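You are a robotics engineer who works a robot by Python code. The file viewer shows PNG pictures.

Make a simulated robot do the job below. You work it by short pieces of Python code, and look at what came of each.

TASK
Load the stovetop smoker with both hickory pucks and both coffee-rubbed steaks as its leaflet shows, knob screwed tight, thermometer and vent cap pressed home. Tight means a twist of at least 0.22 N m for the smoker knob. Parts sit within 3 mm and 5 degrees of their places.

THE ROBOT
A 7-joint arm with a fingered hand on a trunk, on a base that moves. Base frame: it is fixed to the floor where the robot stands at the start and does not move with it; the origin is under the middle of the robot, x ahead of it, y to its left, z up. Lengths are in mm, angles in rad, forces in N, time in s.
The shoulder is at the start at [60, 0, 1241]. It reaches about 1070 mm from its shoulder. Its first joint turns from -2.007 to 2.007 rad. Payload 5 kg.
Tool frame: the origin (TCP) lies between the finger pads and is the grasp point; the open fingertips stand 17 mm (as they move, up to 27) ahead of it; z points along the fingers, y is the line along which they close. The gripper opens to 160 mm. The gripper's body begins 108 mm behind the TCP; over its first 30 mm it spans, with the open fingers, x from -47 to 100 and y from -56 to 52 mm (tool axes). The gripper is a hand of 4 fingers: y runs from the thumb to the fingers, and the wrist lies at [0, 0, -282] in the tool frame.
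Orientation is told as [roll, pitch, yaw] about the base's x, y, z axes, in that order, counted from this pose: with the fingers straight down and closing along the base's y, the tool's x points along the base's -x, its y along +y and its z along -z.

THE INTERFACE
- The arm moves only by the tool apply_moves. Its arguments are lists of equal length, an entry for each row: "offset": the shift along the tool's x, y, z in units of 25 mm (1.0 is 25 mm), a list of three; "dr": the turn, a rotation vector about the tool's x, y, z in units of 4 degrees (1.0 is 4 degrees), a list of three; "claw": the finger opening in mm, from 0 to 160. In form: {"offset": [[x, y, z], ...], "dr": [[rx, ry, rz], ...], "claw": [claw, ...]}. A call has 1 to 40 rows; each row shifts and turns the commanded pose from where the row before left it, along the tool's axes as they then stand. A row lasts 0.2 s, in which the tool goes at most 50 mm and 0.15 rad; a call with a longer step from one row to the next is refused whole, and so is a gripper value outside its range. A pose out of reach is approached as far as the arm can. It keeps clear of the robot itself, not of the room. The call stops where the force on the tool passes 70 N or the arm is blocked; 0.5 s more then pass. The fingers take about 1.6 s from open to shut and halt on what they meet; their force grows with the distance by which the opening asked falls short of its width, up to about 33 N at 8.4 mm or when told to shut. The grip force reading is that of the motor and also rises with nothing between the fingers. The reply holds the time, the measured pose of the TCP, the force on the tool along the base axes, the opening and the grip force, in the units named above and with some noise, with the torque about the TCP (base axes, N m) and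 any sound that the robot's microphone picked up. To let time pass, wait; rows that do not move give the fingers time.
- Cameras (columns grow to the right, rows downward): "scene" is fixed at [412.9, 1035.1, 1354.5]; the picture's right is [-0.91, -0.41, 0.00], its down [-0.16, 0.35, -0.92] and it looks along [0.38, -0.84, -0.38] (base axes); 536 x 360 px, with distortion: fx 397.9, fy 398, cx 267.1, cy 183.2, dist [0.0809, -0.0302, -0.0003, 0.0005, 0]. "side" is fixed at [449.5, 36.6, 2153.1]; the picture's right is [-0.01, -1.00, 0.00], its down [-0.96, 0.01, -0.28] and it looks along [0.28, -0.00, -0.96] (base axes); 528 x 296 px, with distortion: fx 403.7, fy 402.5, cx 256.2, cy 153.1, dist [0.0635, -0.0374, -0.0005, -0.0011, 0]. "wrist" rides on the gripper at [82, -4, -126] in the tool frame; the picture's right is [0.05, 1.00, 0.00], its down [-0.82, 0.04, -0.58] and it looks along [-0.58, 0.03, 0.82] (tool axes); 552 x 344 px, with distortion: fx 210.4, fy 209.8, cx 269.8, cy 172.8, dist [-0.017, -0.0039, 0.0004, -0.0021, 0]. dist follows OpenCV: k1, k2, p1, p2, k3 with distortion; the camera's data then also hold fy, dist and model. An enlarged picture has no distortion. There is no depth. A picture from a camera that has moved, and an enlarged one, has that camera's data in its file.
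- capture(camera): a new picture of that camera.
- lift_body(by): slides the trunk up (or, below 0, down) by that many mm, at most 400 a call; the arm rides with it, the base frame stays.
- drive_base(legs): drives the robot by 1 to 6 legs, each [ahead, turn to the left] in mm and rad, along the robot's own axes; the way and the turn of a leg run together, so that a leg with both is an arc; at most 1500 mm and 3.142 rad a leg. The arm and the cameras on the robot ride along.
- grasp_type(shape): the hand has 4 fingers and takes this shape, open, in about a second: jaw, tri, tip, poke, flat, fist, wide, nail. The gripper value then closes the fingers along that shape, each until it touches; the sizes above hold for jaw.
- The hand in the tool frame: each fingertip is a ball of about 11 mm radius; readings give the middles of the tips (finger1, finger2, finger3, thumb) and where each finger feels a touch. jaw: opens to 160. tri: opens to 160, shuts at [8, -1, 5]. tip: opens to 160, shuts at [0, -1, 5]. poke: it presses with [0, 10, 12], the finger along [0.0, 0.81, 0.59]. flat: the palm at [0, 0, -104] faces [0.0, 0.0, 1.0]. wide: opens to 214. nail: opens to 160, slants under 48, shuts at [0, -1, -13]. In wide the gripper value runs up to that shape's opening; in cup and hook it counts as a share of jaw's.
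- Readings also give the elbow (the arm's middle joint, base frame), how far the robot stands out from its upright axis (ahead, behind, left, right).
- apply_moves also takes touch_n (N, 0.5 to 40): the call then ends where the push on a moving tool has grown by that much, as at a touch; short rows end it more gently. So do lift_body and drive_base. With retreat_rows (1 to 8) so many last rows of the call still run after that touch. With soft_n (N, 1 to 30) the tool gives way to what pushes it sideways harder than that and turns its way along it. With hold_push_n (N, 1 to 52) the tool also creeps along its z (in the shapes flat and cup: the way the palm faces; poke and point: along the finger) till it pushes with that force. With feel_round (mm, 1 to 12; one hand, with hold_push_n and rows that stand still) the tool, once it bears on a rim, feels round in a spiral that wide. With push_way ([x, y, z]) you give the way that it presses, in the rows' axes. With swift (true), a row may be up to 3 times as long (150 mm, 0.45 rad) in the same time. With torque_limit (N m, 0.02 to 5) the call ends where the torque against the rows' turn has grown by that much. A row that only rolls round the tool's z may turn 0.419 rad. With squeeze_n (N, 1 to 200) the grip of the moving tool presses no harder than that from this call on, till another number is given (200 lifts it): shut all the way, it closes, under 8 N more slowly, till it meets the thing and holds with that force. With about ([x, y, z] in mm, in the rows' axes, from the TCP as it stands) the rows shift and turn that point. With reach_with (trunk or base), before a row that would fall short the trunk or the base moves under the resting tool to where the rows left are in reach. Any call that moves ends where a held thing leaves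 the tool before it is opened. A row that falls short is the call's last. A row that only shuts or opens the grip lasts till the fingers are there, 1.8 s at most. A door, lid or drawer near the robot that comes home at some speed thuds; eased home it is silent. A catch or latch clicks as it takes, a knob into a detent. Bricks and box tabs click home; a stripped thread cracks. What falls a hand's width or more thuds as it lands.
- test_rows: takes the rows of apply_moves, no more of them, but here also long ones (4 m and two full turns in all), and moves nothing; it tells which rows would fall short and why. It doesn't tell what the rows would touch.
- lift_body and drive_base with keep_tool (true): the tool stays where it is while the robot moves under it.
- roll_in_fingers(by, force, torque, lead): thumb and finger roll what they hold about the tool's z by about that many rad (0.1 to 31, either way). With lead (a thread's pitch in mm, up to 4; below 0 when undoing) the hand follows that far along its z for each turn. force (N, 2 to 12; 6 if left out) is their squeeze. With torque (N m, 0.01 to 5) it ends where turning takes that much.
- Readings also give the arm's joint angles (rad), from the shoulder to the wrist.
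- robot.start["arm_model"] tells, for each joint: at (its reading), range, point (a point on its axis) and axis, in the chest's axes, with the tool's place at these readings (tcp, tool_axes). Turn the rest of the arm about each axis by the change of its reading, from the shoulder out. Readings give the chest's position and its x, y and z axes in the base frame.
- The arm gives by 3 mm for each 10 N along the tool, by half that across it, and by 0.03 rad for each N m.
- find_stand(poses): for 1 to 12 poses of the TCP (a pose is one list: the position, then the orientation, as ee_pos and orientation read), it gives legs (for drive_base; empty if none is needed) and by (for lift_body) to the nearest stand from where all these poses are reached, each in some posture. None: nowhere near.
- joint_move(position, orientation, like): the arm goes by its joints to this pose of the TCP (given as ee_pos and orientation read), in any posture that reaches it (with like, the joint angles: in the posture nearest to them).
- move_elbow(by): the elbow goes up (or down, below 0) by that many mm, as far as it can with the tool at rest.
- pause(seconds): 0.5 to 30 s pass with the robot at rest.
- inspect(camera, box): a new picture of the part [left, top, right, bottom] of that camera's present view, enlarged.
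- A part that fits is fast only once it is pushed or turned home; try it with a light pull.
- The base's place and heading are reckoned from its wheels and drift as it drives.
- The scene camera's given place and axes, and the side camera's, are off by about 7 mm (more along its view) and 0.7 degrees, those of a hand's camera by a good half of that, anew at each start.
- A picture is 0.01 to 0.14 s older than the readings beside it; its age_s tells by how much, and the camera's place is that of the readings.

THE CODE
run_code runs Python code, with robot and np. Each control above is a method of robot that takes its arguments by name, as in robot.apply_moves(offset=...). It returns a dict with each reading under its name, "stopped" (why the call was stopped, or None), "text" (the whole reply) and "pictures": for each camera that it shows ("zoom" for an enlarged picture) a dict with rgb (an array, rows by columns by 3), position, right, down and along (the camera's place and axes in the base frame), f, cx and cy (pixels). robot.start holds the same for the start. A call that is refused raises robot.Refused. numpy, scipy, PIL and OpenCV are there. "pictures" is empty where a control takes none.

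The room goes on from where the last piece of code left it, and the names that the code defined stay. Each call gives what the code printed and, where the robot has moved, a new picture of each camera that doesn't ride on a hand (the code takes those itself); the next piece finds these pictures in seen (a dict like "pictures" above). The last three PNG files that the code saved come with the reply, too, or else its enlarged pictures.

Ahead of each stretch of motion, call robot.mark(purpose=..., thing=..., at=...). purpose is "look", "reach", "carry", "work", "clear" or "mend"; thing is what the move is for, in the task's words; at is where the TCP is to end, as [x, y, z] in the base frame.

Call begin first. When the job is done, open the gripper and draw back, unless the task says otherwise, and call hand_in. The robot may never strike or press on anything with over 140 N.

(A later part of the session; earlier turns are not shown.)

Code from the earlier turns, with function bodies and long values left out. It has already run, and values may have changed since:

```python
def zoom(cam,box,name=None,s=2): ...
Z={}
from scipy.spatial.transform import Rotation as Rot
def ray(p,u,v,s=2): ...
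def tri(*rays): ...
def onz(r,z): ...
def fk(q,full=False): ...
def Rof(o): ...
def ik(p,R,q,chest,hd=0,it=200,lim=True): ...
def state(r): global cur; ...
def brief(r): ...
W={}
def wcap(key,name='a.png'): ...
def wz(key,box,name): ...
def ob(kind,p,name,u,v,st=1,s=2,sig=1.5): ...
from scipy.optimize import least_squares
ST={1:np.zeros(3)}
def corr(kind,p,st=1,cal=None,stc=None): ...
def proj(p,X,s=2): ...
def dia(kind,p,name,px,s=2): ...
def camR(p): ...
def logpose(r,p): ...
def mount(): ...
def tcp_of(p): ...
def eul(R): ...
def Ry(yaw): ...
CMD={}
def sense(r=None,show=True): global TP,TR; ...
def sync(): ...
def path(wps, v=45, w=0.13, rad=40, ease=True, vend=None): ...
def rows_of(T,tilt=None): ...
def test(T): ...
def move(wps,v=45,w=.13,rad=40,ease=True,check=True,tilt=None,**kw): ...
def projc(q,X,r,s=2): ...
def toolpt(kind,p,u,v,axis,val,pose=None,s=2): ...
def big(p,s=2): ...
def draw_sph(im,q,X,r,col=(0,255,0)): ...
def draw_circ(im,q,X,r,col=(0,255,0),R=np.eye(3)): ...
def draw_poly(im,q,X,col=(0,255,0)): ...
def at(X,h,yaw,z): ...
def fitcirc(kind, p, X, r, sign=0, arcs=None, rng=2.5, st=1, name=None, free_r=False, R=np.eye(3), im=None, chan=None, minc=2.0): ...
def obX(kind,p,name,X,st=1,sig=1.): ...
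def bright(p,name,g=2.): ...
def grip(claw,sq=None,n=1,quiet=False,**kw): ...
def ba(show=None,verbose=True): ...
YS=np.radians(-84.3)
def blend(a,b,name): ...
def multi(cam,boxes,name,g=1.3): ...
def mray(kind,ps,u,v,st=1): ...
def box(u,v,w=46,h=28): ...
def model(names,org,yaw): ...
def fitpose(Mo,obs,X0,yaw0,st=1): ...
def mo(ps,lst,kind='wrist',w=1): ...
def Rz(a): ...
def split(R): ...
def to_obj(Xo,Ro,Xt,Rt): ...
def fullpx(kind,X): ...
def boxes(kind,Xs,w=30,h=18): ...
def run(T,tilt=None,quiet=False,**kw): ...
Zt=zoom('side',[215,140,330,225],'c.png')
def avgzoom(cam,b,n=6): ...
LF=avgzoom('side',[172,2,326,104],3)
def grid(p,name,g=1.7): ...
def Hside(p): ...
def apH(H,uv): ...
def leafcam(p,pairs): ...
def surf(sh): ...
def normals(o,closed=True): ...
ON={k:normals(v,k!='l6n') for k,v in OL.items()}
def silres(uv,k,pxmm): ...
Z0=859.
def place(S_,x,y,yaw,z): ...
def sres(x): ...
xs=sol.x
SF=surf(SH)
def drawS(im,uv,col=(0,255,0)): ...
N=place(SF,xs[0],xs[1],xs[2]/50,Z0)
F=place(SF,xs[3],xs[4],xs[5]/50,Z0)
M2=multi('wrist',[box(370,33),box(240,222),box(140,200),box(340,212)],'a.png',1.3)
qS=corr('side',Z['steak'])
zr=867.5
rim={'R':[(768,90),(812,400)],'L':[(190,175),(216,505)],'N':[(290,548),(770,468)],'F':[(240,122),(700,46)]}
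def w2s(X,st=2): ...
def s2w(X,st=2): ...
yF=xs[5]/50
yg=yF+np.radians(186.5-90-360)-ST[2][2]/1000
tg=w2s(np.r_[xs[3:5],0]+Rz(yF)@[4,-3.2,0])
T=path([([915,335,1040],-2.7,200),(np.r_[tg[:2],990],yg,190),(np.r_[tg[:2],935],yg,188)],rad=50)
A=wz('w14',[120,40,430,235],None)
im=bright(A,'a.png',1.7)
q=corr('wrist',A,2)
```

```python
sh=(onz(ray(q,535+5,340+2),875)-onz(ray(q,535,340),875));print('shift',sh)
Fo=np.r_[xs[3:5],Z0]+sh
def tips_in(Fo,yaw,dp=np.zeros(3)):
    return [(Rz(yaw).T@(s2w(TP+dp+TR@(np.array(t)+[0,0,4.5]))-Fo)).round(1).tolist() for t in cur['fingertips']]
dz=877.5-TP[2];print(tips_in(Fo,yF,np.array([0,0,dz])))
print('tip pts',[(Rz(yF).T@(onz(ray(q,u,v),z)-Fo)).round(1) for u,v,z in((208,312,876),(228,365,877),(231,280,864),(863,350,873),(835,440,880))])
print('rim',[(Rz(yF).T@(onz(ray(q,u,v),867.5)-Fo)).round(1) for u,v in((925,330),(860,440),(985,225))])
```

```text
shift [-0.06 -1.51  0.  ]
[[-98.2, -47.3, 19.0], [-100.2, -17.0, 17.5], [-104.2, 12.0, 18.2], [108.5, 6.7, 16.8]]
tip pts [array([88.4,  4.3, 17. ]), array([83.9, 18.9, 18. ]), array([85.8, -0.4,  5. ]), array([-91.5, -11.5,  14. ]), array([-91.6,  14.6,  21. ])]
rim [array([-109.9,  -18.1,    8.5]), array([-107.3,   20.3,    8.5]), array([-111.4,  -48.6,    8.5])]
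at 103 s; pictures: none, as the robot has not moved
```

```python
dp=Rz(yF)@[-3.6,2.2,0];yg2=CMD['yaw']-np.radians(1.4)
p=CMD['p']+dp
r=move([(np.r_[p[:2],910],yg2,None),(np.r_[p[:2],890],yg2,None)],v=18,rad=5,quiet=True)
r=move([(np.r_[p[:2],879],None,None)],v=4,ease=False,touch_n=3)
print(tips_in(Fo,yF))
A=wz('w15',[70,60,480,240],None);im=bright(A,'a.png',1.7);zoom('scene',[80,190,185,275],'b.png')
```

```text
t 105.1 pos [1080.3, 440.0, 879.7] ori [0.02, -0.003, -2.846] F [0.1, 0.0, 0.4] T [0.03, 0.02, 0.03] w 191.4 ff 0.0 stop None
 q [-0.415, 1.342, -0.223, 0.679, -0.159, 1.349, 1.365] tips [[30.1, 105.7, -3.1], [-0.1, 103.9, -3.3], [-29.5, 104.7, -2.2], [0.4, -105.9, -4.8]] chest [370.7, 43.6, 1240.8]
  {"joints allow a turn about the tool's z of": [1.745, -4.538]}
cam-tcp [1079.   442.   878.9] [   18.    -1. -2848.] minus cmd [ 0.6  0.7 -0.1] [ 5.  2. -2.]
[[-100.3, -41.4, 20.4], [-101.1, -11.1, 20.6], [-104.5, 18.1, 19.5], [107.9, 6.7, 18.4]]
at 105 s; pictures: scene, side, a.png, b.png
```

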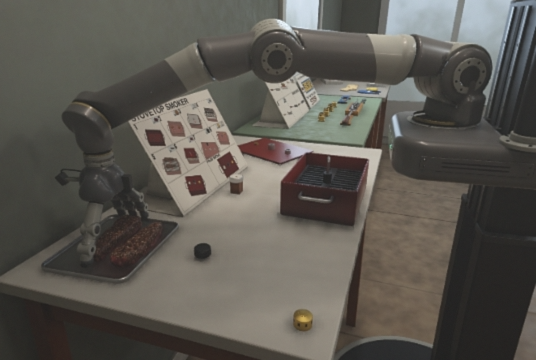

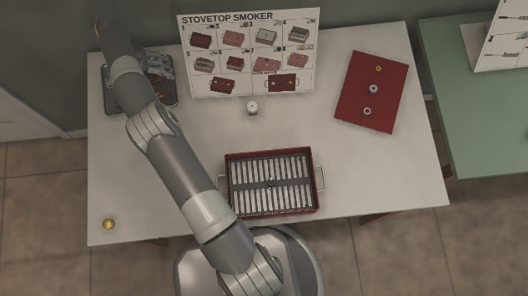

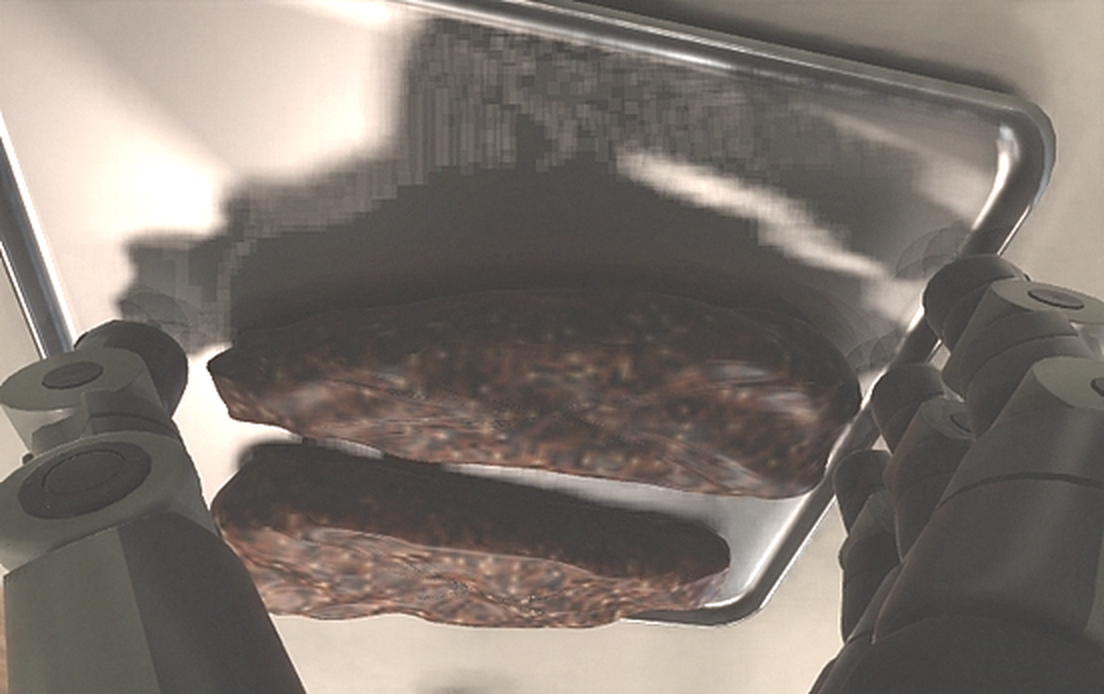

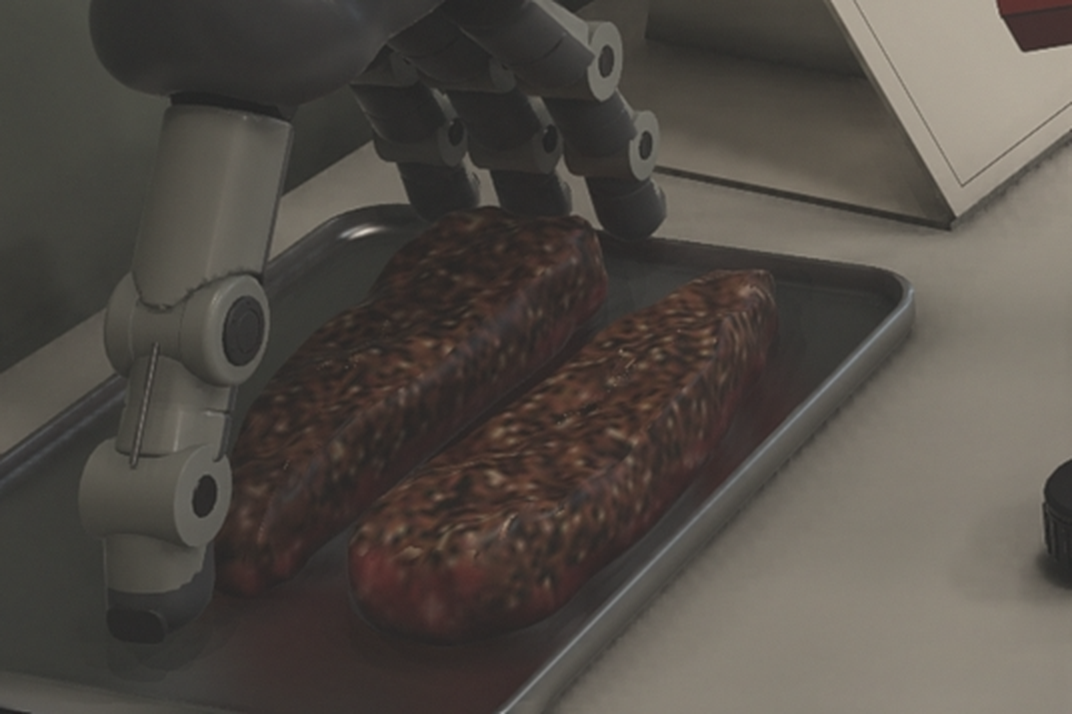

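```python
T=np.array([np.r_[CMD['p']+[0,0,z],CMD['yaw'],c] for z,c in((0,182),(0,176),(-.8,170),(-1.5,160),(-1.5,0),(-1.5,0),(-1.5,0),(-1.5,0),(-1.5,0),(-1.5,0),(-1.5,0),(-1.5,0))])
r=run(T,squeeze_n=14)
print(tips_in(Fo,yF))
A=wz('w15',[70,60,480,240],None);im=bright(A,'a.png',1.7);zoom('scene',[80,190,185,275],'b.png')
```

```text
t 108.4 pos [1080.0, 441.6, 881.2] ori [0.015, 0.002, -2.848] F [-2.4, -1.4, 5.9] T [0.16, 0.02, 0.04] w 165.2 ff 14.1 stop None
 q [-0.414, 1.339, -0.222, 0.682, -0.157, 1.346, 1.363] tips [[29.1, 85.4, 8.0], [0.7, 98.4, 2.5], [-29.7, 94.6, 5.2], [-0.1, -97.0, 2.4]] chest [369.9, 43.1, 1240.8]
  {'mean force': [-1.04, -1.15, 6.21], 'touch': [None, [-0.3, 90.5, -0.4], [-27.3, 86.0, -4.0], [-2.0, -86.8, 3.8]], "joints allow a turn about the tool's z of": [1.745, -4.538]}
cam-tcp [1079.4  440.8  880.7] [   14.     2. -2849.] minus cmd [ 1.  -0.5  3.2] [ 9.  0. -2.]
[[-81.5, -38.8, 10.4], [-96.9, -11.6, 16.0], [-95.8, 19.0, 13.2], [97.7, 6.2, 13.4]]
at 108 s; pictures: scene, side, a.png, b.png
```

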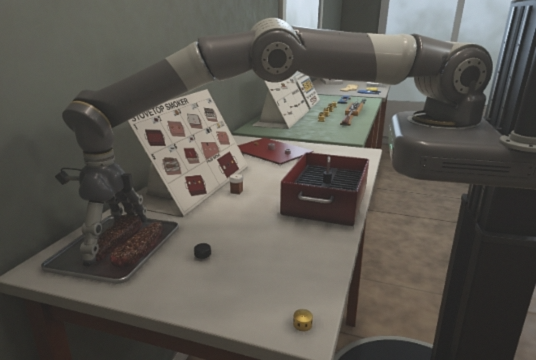

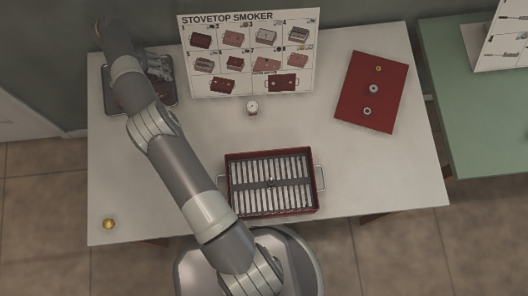

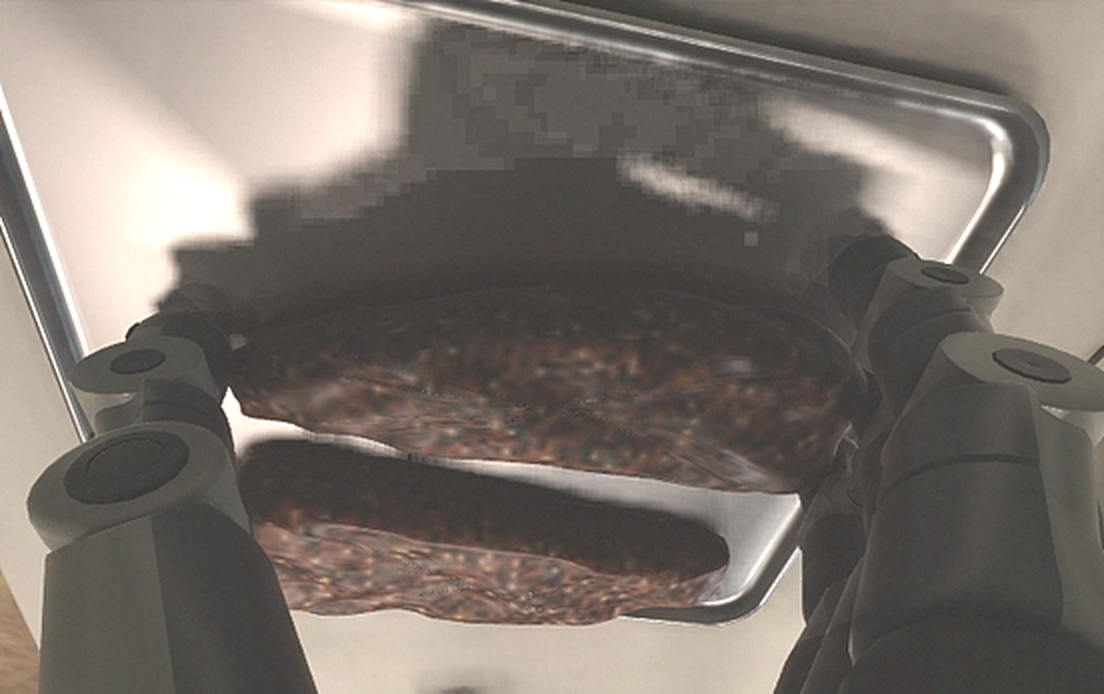

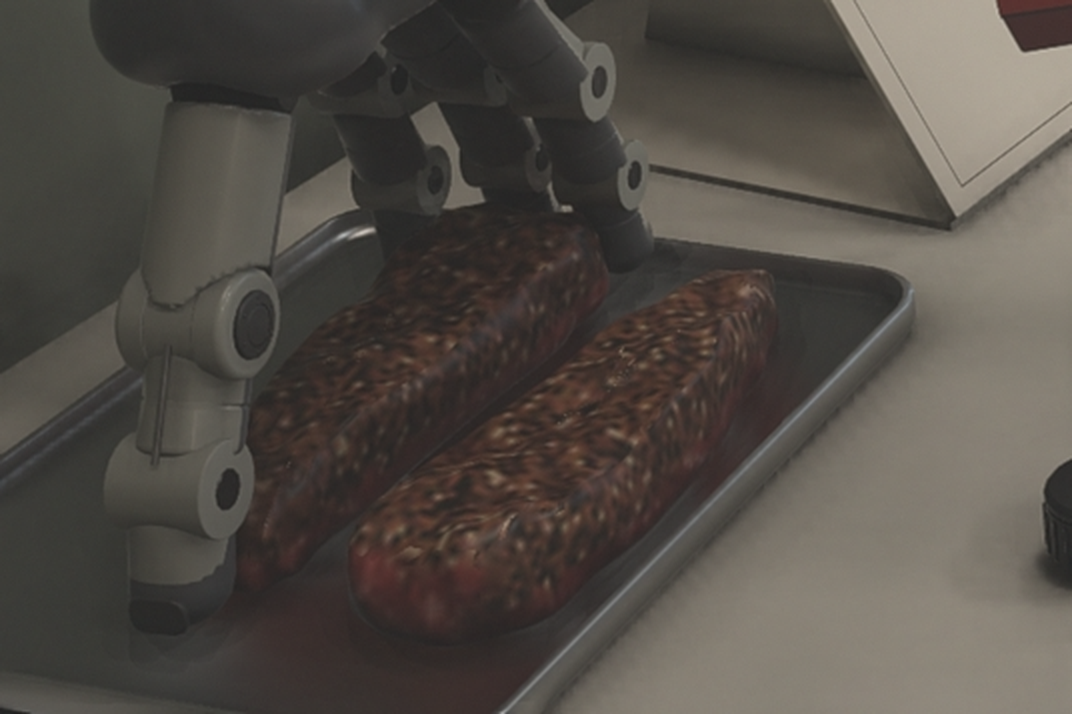

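```python
robot.mark(purpose='carry',thing='coffee-rubbed steak',at=[748,2,935])
W['s0']=W['w15'];pose0=(TP.copy(),TR.copy())
r=move([(CMD['p']+[0,0,38],None,None)],v=10)
A=wz('s1',[70,60,480,240],None);im=bright(A,'a.png',1.7);Ss2=zoom('scene',[70,170,185,275],'b.png');blend(W['s0'],W['s1'],'c.png')
```

```text
t 110.0 pos [1079.5, 442.3, 916.5] ori [0.018, -0.002, -2.846] F [-0.6, 0.2, -2.8] T [0.01, -0.02, -0.02] w 162.6 ff 13.8 stop None
 q [-0.422, 1.278, -0.232, 0.71, -0.171, 1.389, 1.347] tips [[30.1, 83.3, 8.9], [0.0, 97.4, 3.0], [-29.7, 92.6, 6.9], [-0.5, -96.2, 2.4]] chest [369.9, 43.9, 1240.1]
  {'touch': [None, [1.0, 88.8, 1.6], [-25.8, 86.8, -3.0], [-1.0, -86.1, 3.8]], "joints allow a turn about the tool's z of": [1.92, -4.538]}
cam-tcp [1078.9  439.9  914.7] [   18.    -2. -2847.] minus cmd [ 0.6 -1.4 -0.8] [ 4.  3. -0.]
at 110 s; pictures: scene, side, a.png, b.png, c.png
```

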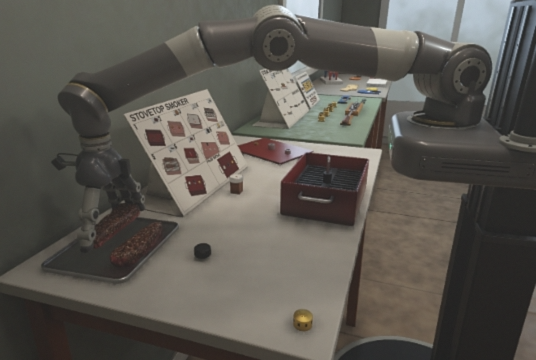

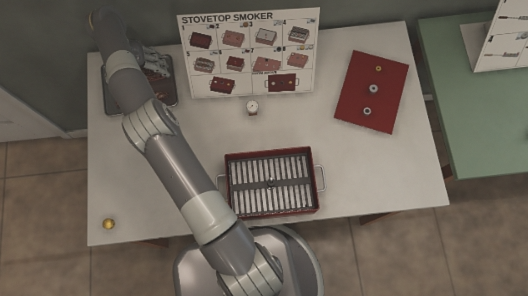

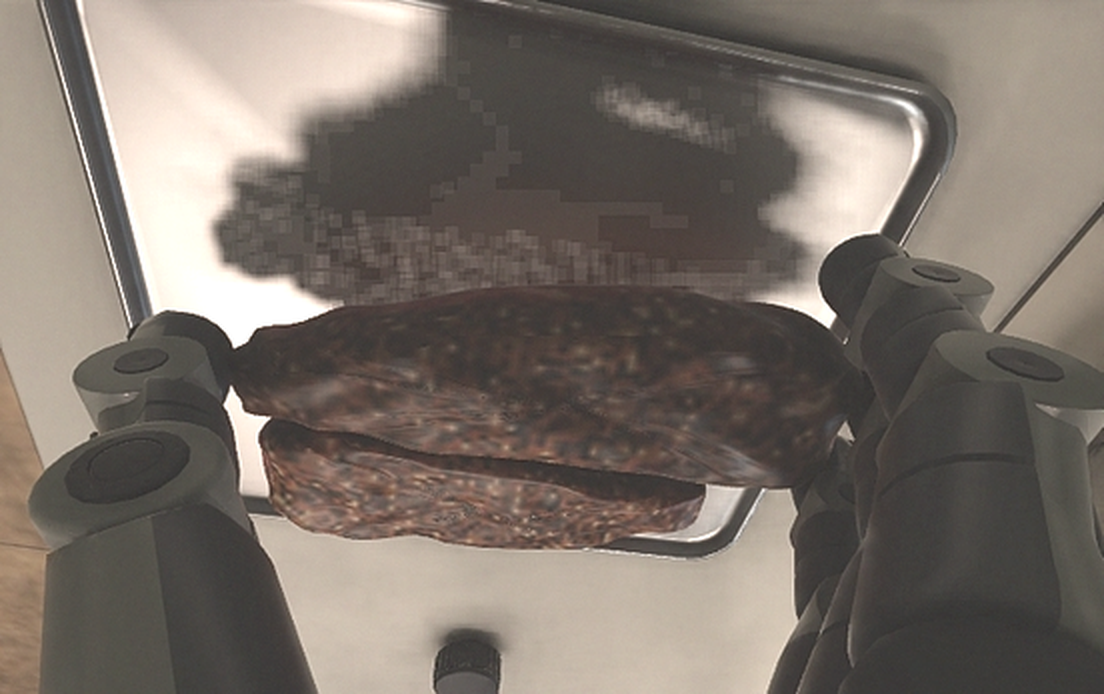

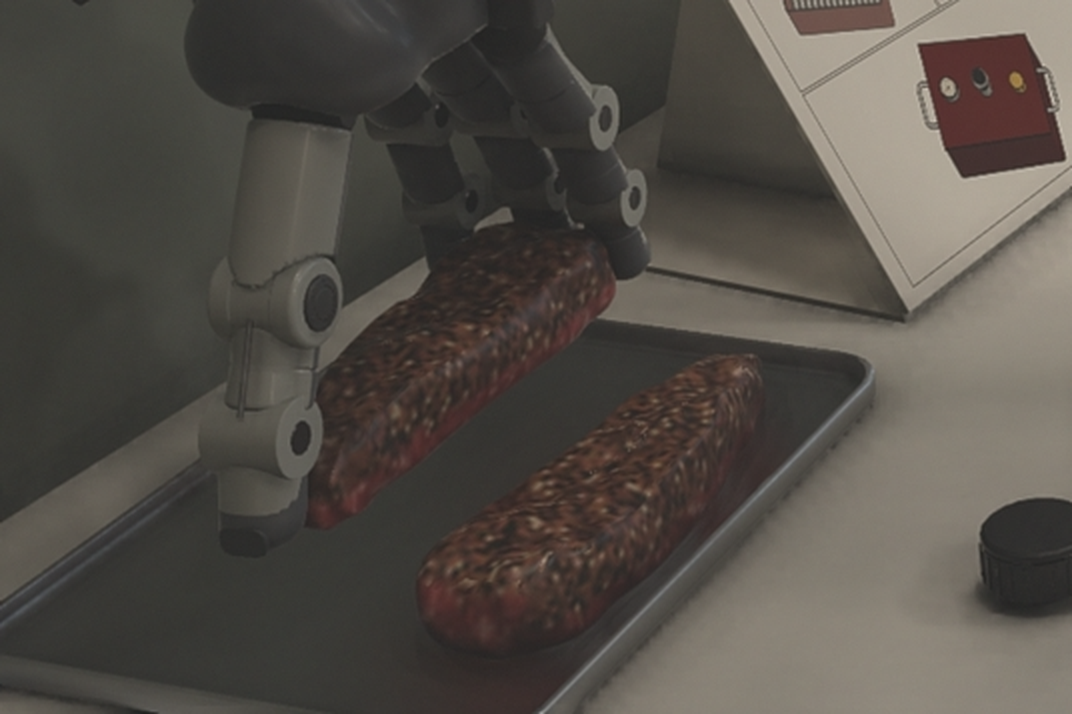

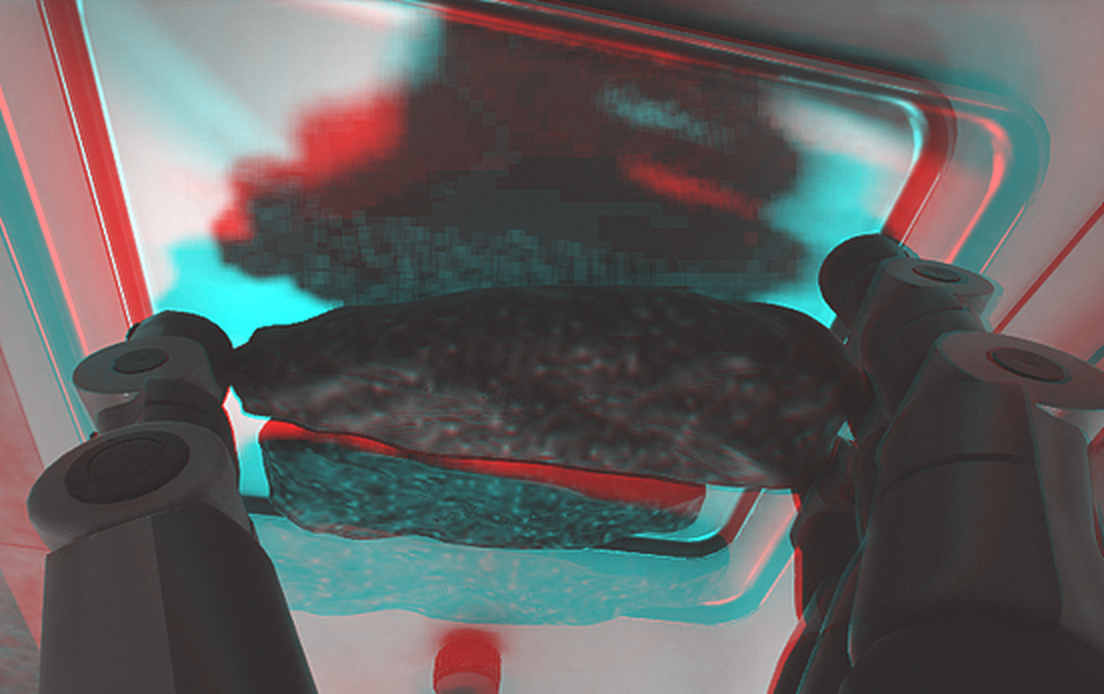

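```python
def fitsteak(views,X0,R0_,st=2,prior=(6,.06),free=6):
    for i,(kind,p,ol,closed) in enumerate(views): ON['tmp%d'%i]=normals(ol,closed)
    qs=[corr(k,p,st) for k,p,_,_ in views];pm=[2*q['f']/((X0-q['position'])@q['along']) for q in qs]
    def pose(x): return X0+x[:3],Rot.from_rotvec(x[3:]/100).as_matrix()@R0_
    def res(y):
        x=y if free==6 else np.r_[y[:2],0,0,0,y[2]]
        X,R=pose(x);Q=SF@R.T+X
        return np.concatenate([silres(proj(q,Q),'tmp%d'%i,pm[i]) for i,q in enumerate(qs)]+[x[:3]/prior[0],x[3:]/100/prior[1]])
    s=least_squares(res,np.zeros(free),loss='soft_l1',diff_step=None,jac='3-point',max_nfev=30);x=s.x if free==6 else np.r_[s.x[:2],0,0,0,s.x[2]]
    X,R=pose(x);print('steak',X.round(1),'rpy',Rot.from_matrix(R).as_euler('xyz',degrees=True).round(1),'rms',np.sqrt(np.mean(s.fun**2)).round(2));return X,R
olw=[(250,333),(270,326),(300,321),(340,307),(400,298),(450,290),(520,285),(600,285),(680,290),(730,300),(780,306),(820,325),(848,355),(845,420),(830,455),(810,478),(780,489),(720,485),(650,474),(580,463),(500,455),(430,452),(390,445),(350,428),(300,420),(246,412),(230,375)]
ols=[(305,520),(325,528),(350,520),(375,495),(420,463),(470,420),(530,375),(580,335),(610,305),(613,275),(603,245),(580,229),(530,227),(495,224),(470,238),(440,265),(410,298),(375,322),(340,355),(320,380)]
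X0=Fo+[0,0,35]
Xw,Rw=fitsteak([('wrist',A,olw,True)],X0,Rz(yF));Xs_,Rs_=fitsteak([('wrist',A,olw,True),('scene',Ss2,ols,False)],X0,Rz(yF))
hs=TR.T@(w2s(Xs_)-TP);print('in tool',hs)
CEN=np.array([697.4,.5,0]);ZR=914.4
def target(side): return CEN+Rz(YS)@[.3,side*52.5+1.6,0]+[0,0,ZR+1.5]
Rt=Rz(YS+2*np.pi);Rc=Rz(-ST[2][2]/1000)
p,yaw,tilt=to_obj(w2s(Xs_),Rc@Rs_,w2s(target(1))+[0,0,55],Rc@Rt)
print(p,np.degrees(yaw),np.degrees(tilt))
if yaw<CMD['yaw']: yaw+=2*np.pi
T=path([(CMD['p']+[-15,-8,85],CMD['yaw']+.2,None),([930,350,1035],CMD['yaw']+1.3,None),(np.r_[p[:2],1040],yaw,None),(p,yaw,None)],v=32,w=.11,rad=45);test(T)
```

```text
steak [1074.   439.2  891.5] rpy [  0.2   1.4 103.7] rms 0.91
steak [1074.8  439.4  892.4] rpy [ -0.2  -0.1 103. ] rms 1.1
in tool [-2.25  0.31 22.24]
[749.02   6.31 993.95] 9.637522931415745 [-1.36 -0.15 -0.  ]
31 rows every row is in reach
fingertips at the last pose, as now bent (base frame): [[706.0, 83.0, 987.0], [734.0, 101.0, 993.0], [764.0, 102.0, 990.0], [766.0, -89.0, 989.0]]
at 110 s; pictures: scene, side
```

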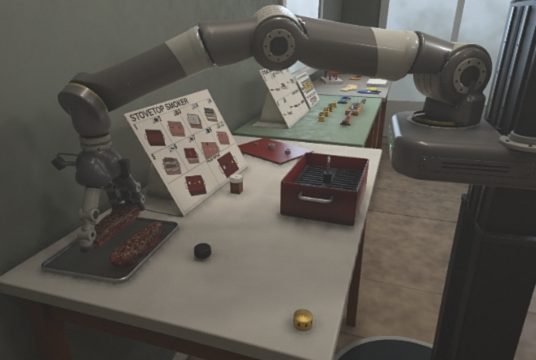

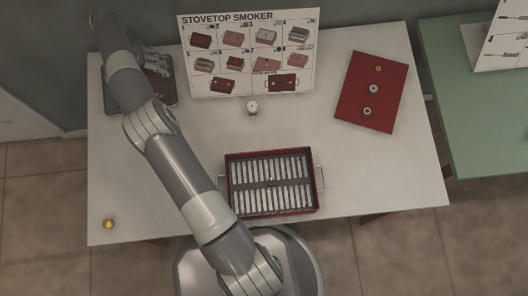

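```python
r=run(T,tilt=tilt)
A=wz('s2',[70,40,480,240],None);im=bright(A,'a.png',1.6);q=corr('wrist',A,2)
Ss2=zoom('scene',[270,130,375,215],None);im2=bright(Ss2,'b.png',1.5);Zs2=zoom('side',[215,140,330,225],'c.png')
RH=TR@Rot.from_matrix(np.eye(3)).as_matrix()
pose1=tcp_of(W['s1']);RS_tool=pose1[1].T@Rc@Rs_
Xn=s2w(TP+TR@hs);Rn=Rc.T@TR@RS_tool
drawS(im,proj(q,SF@Rn.T+Xn));draw_circ(im,q,np.r_[CEN[:2],993],3);draw_circ(im,q,np.r_[CEN[:2],944.2],11.8);im.save('a.png')
drawS(im2,proj(corr('scene',Ss2),SF@Rn.T+Xn));im2.save('b.png');print(Xn,target(1))
```

```text
t 116.7 pos [749.8, 4.4, 993.9] ori [0.025, -0.004, 0.16] F [-0.2, 0.5, -2.8] T [-0.05, 0.0, 0.01] w 162.8 ff 13.6 stop None
 q [0.562, 0.208, 0.192, 2.48, -0.171, 0.536, -2.011] tips [[30.2, 82.0, 9.4], [0.0, 97.4, 3.0], [-30.0, 92.2, 4.7], [-0.5, -96.2, 2.4]] chest [369.5, 43.5, 1240.1]
  {'touch': [None, [0.7, 90.2, 1.7], [-25.5, 87.1, -0.3], [-0.8, -85.9, 3.9]], "joints allow a turn about the tool's z of": [6.283, -1.745]}
cam-tcp [747.9   5.8 994.6] [ 23.  -2. 161.] minus cmd [-1.1 -0.5  0.7] [-1.  0. -7.]
[749.48   6.51 972.39] [751.26   5.57 915.9 ]
at 117 s; pictures: scene, side, c.png, a.png, b.png
```

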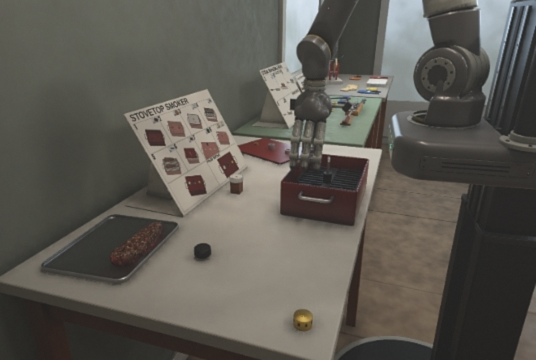

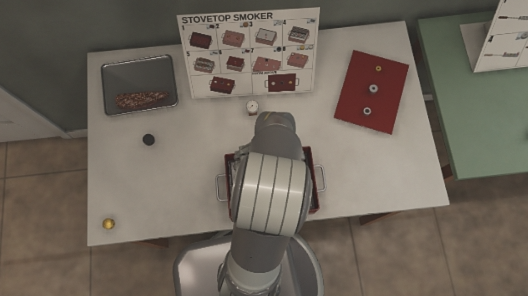

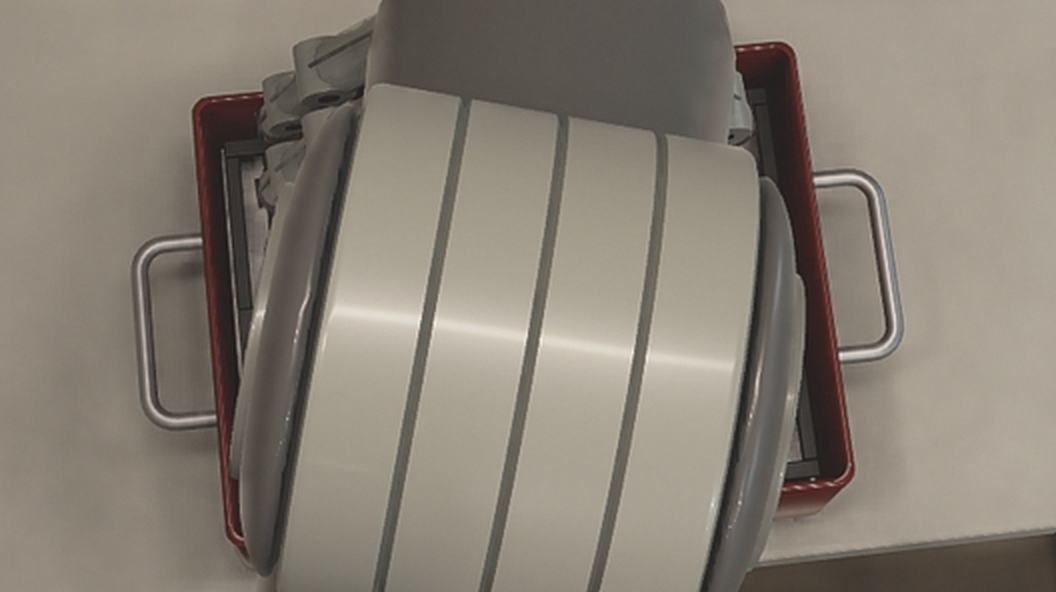

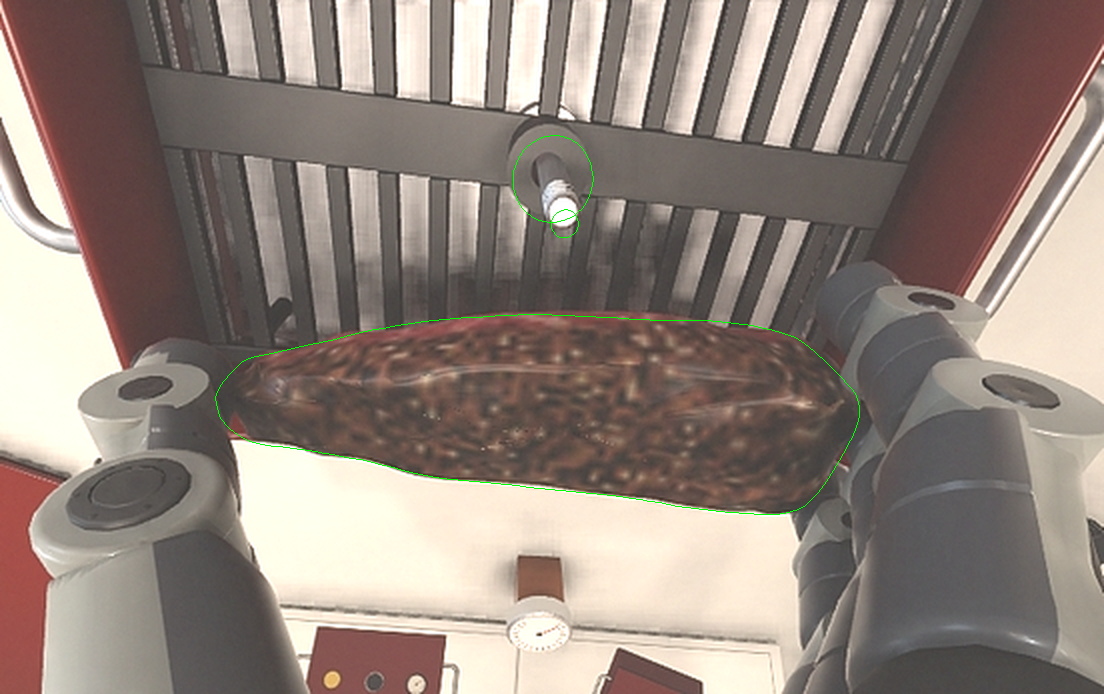

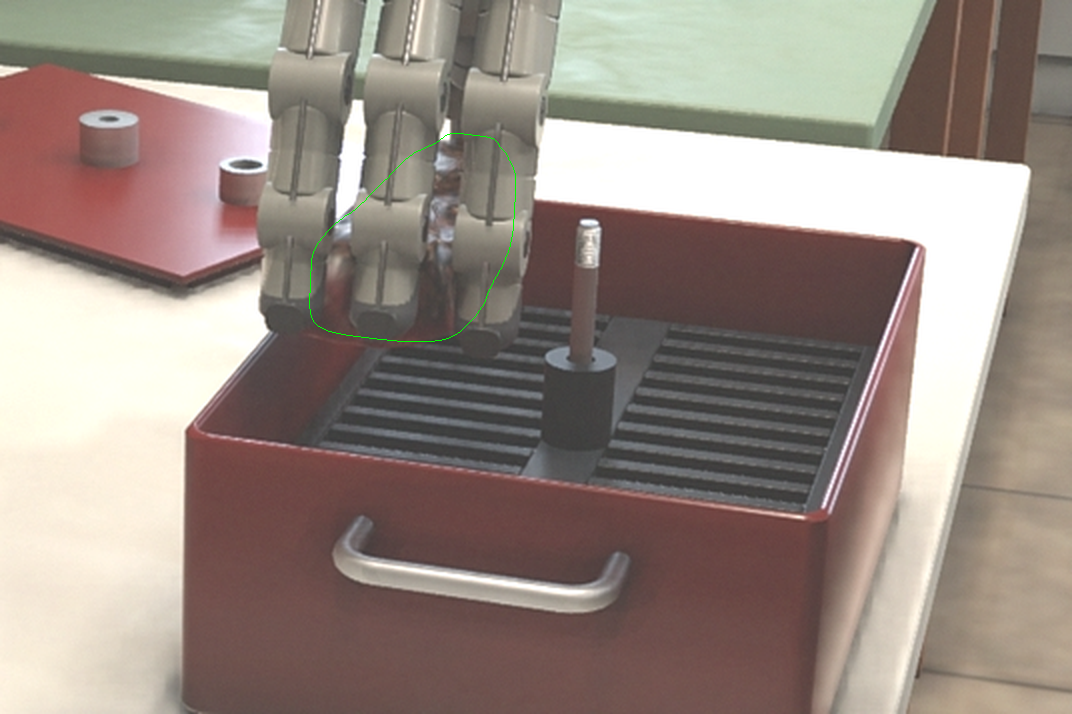

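```python
rod_v=onz(ray(q,563,211.5),993);hub_v=onz(ray(q,547,168),944.2)
sp=[onz(ray(q,u,v),ZR) for u,v in((146,66),(908,161),(163,146),(877,228))]
yaw_v=np.mean([np.arctan2(*(sp[0]-sp[1])[1::-1]),np.arctan2(*(sp[2]-sp[3])[1::-1])]);print(rod_v,hub_v,np.mean(sp,0),np.degrees(yaw_v))
olw=[(250,357),(300,344),(350,331),(420,319),(500,313),(580,311),(680,318),(730,323),(780,330),(820,352),(850,385),(845,445),(828,485),(805,510),(775,514),(720,509),(650,499),(580,492),(500,484),(430,478),(390,470),(350,460),(300,449),(246,437),(228,400)]
Xw,Rw=fitsteak([('wrist',A,olw,True)],Xn,Rn,prior=(2,.02))
c=(rod_v+hub_v)/2;rel=Rz(YS).T@(Xw-c);print('rel',rel,'want',[.3,54.1])
print('fingers in smoker frame',[(Rz(YS).T@(s2w(TP+TR@np.array(t))-c))[:2].round(1).tolist() for t in cur['fingertips']])
```

```text
[694.9   -0.56 993.  ] [694.4   -2.07 944.2 ] [694.84  -1.65 914.4 ] -83.94187619238976
steak [749.1   6.7 972.5] rpy [ -0.3   0.6 -84.5] rms 0.91
rel [-2.57 55.    3.9 ] want [0.3, 54.1]
fingers in smoker frame [[-81.4, 17.6], [-98.6, 46.7], [-95.4, 77.0], [94.5, 59.9]]
at 117 s; pictures: none, as the robot has not moved
```

```python
dp=Rz(YS)@[3.2,-.9,0];p=CMD['p']+dp;yw=CMD['yaw']+np.radians(.4)
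r=move([(p+[0,0,-15],yw,None),(p+[0,0,-49],yw,None)],v=14,rad=5,quiet=True)
r=move([(p+[0,0,-60],None,None)],v=2.5,ease=False,touch_n=3.5)
A=wz('s3',[70,40,480,240],None);im=bright(A,'a.png',1.6)
```

```text
t 119.8 pos [749.4, 2.9, 938.3] ori [0.021, -0.004, 0.17] F [-0.4, 0.2, -1.7] T [-0.15, -0.04, 0.0] w 163.1 ff 14.7 stop stopped in row 5: the force on the tool changed by as much as was asked; the commanded pose now lies on the row's line, as far along as the tool got
 q [0.518, 0.377, 0.14, 2.484, -0.195, 0.335, -1.906] tips [[30.2, 82.0, 9.4], [0.0, 97.4, 3.0], [-29.7, 92.9, 4.3], [-0.5, -96.2, 2.4]] chest [369.6, 43.6, 1240.1]
  {'touch': [None, [-0.1, 90.9, 2.6], [-25.2, 87.6, 0.9], [-1.2, -85.8, 4.1]], "joints allow a turn about the tool's z of": [6.283, -1.92], 'stopped in row 5': "the force on the tool changed by as much as was asked; the commanded pose now lies on the row's line, as far along as the tool got"}
cam-tcp [748.5   1.7 938.1] [ 20.  -2. 170.] minus cmd [ 0.  -1.3  4.2] [-3. -0. -5.]
at 120 s; pictures: scene, side, a.png
```

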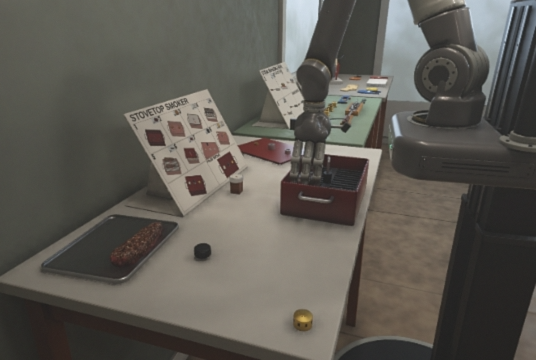

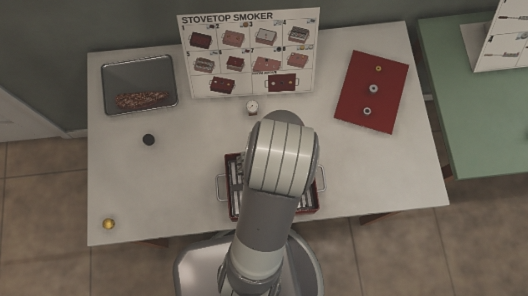

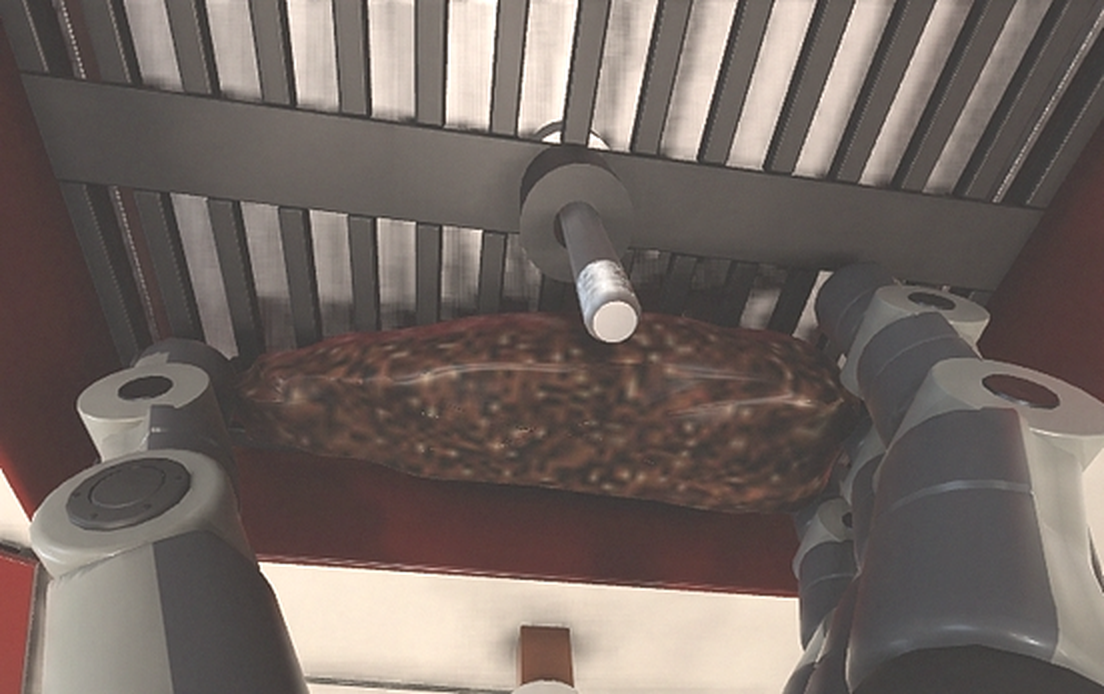

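```python
robot.mark(purpose='clear',thing='coffee-rubbed steak',at=[749,2,1030])
r=grip(186,n=2)
A=wz('s4',[70,40,480,240],None);im=bright(A,'a.png',1.6)
```

```text
t 121.5 pos [749.3, 3.4, 938.1] ori [0.024, -0.004, 0.171] F [-0.7, 0.9, -0.5] T [0.0, 0.01, 0.04] w 188.9 ff 0.0 stop None
 q [0.525, 0.379, 0.147, 2.482, -0.192, 0.335, -1.913] tips [[30.9, 102.9, -1.6], [-0.6, 102.9, -1.2], [-30.0, 103.0, -2.2], [-0.1, -105.8, -4.2]] chest [369.6, 43.5, 1240.1]
  {'mean force': [-0.06, -0.1, -0.12], "joints allow a turn about the tool's z of": [6.283, -1.92]}
cam-tcp [748.7   3.2 938.1] [ 23.  -3. 171.] minus cmd [0.3 0.2 0. ] [-0.  0. -5.]
at 122 s; pictures: scene, side, a.png
```

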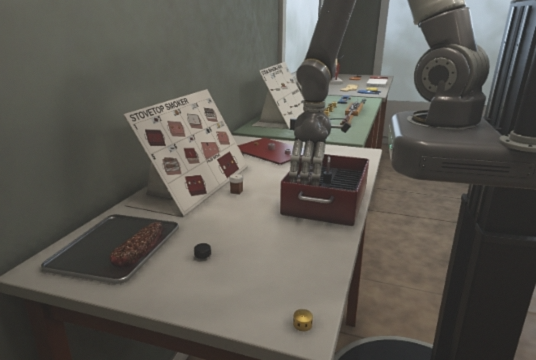

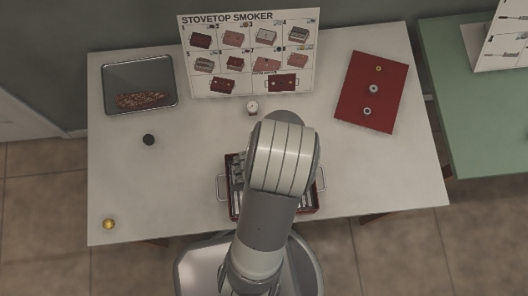

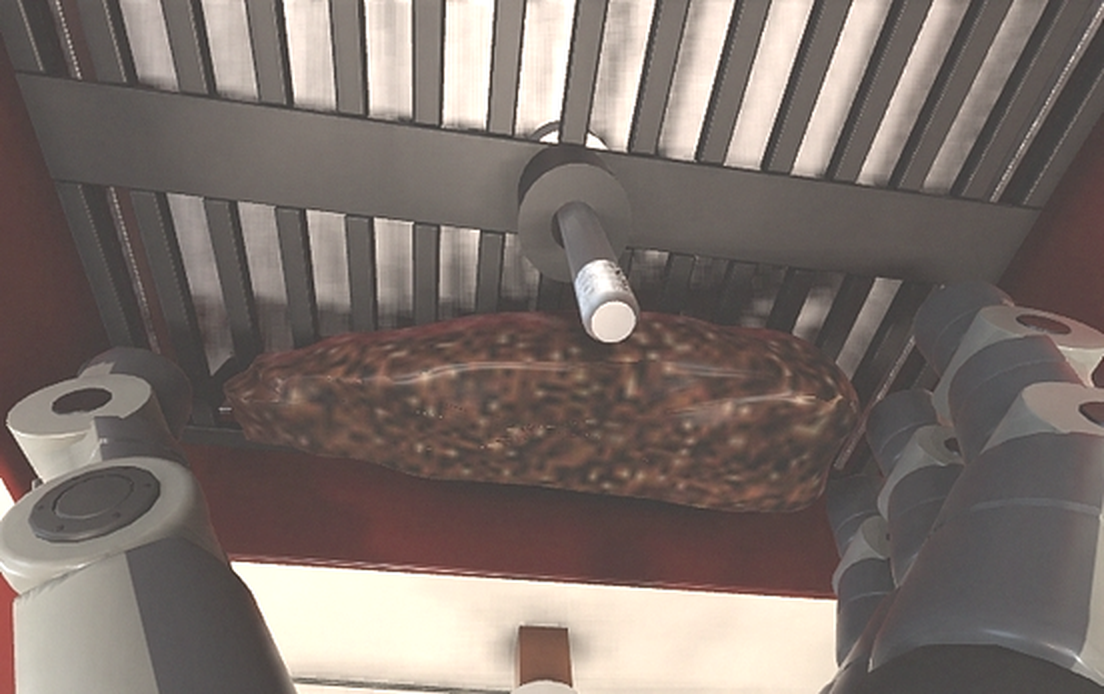

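```python
q=corr('wrist',A,2)
rod_v=onz(ray(q,612.5,321),993);hub_v=onz(ray(q,574,222),944.2);print(rod_v,hub_v)
olw=[(222,388),(255,357),(300,346),(350,333),(420,323),(500,313),(560,311),(680,316),(730,324),(780,331),(820,350),(848,380),(859,410),(845,445),(828,485),(805,509),(775,513),(720,509),(650,499),(580,492),(500,485),(430,480),(390,469),(350,460),(300,450),(246,438)]
Xw,Rw=fitsteak([('wrist',A,olw,True)],np.r_[target(1)[:2]+[-2.5,-1],ZR+1.5],Rz(YS),prior=(6,.06),free=3)
print('rel',Rz(YS).T@(Xw-rod_v),Rz(YS).T@(Xw-hub_v))
print('ends',[(Rz(YS).T@(onz(ray(q,u,v),z)-rod_v)).round(1) for u,v,z in((222,388,ZR+18.5),(859,410,ZR+15.5))])
```

```text
[696.35  -0.47 993.  ] [695.71  -1.81 944.2 ]
steak [750.2   4.5 915.9] rpy [  0.   0. -84.] rms 0.62
rel [  0.4   54.03 -77.1 ] [ -0.87  54.8  -28.3 ]
ends [array([ 87.2,  55.7, -60.1]), array([-92.7,  44.8, -63.1])]
at 122 s; pictures: none, as the robot has not moved
```

```python
robot.mark(purpose='reach',thing='coffee-rubbed steak',at=[1017,440,881])
yN=xs[2]/50;No=np.r_[xs[:2],Z0]+sh;yg=yN+np.radians(6-90)-ST[2][2]/1000
tg=w2s(No+Rz(yN)@[-4.3,13.4,0]);print(tg,np.degrees(yg))
T=path([(CMD['p']+[0,0,100],CMD['yaw'],190),([900,330,1030],-1.9,190),(np.r_[tg[:2],985],yg,190),(np.r_[tg[:2],935],yg,190)],v=45,w=.14,rad=45)
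print(len(T));r=run(T,tilt=[0,0,0])
A=wz('w16',[120,40,430,235],None);im=bright(A,'a.png',1.7);q=corr('wrist',A,2)
drawS(im,proj(q,N+sh),(0,200,255));im.save('a.png')
Zk=avgzoom('side',[222,142,322,222],3);im=bright(Zk,'b.png',1.4);qk=corr('side',Zk)
CS=onz(ray(corr('side',Zt),519,269),992.8);CS[2]=0
drawS(im,proj(qk,SF@Rz(YS).T+target(1)-CEN+CS));im.save('b.png')
Sk=zoom('scene',[275,145,370,215],None);im=bright(Sk,'c.png',1.5);drawS(im,proj(corr('scene',Sk),SF@Rz(YS).T+target(1)));im.save('c.png')
```

```text
[1018.81  437.66  859.  ] -166.5931220560416
27
t 127.3 pos [1020.6, 436.4, 934.9] ori [0.003, -0.001, -2.907] F [0.0, 0.1, 0.7] T [0.02, 0.0, -0.01] w 190.0 ff 0.0 stop None
 q [-0.483, 1.058, -0.215, 1.11, -0.098, 1.173, 1.471] tips [[30.1, 106.5, -2.9], [0.2, 106.6, -3.1], [-30.4, 106.4, -3.7], [0.4, -107.3, -5.0]] chest [369.4, 43.9, 1240.1]
  {"joints allow a turn about the tool's z of": [2.269, -4.887]}
cam-tcp [1021.1  435.8  935. ] [    2.    -2. -2907.] minus cmd [ 2.3 -1.9 -0. ] [-3.  2.  0.]
at 127 s; pictures: scene, side, a.png, b.png, c.png
```

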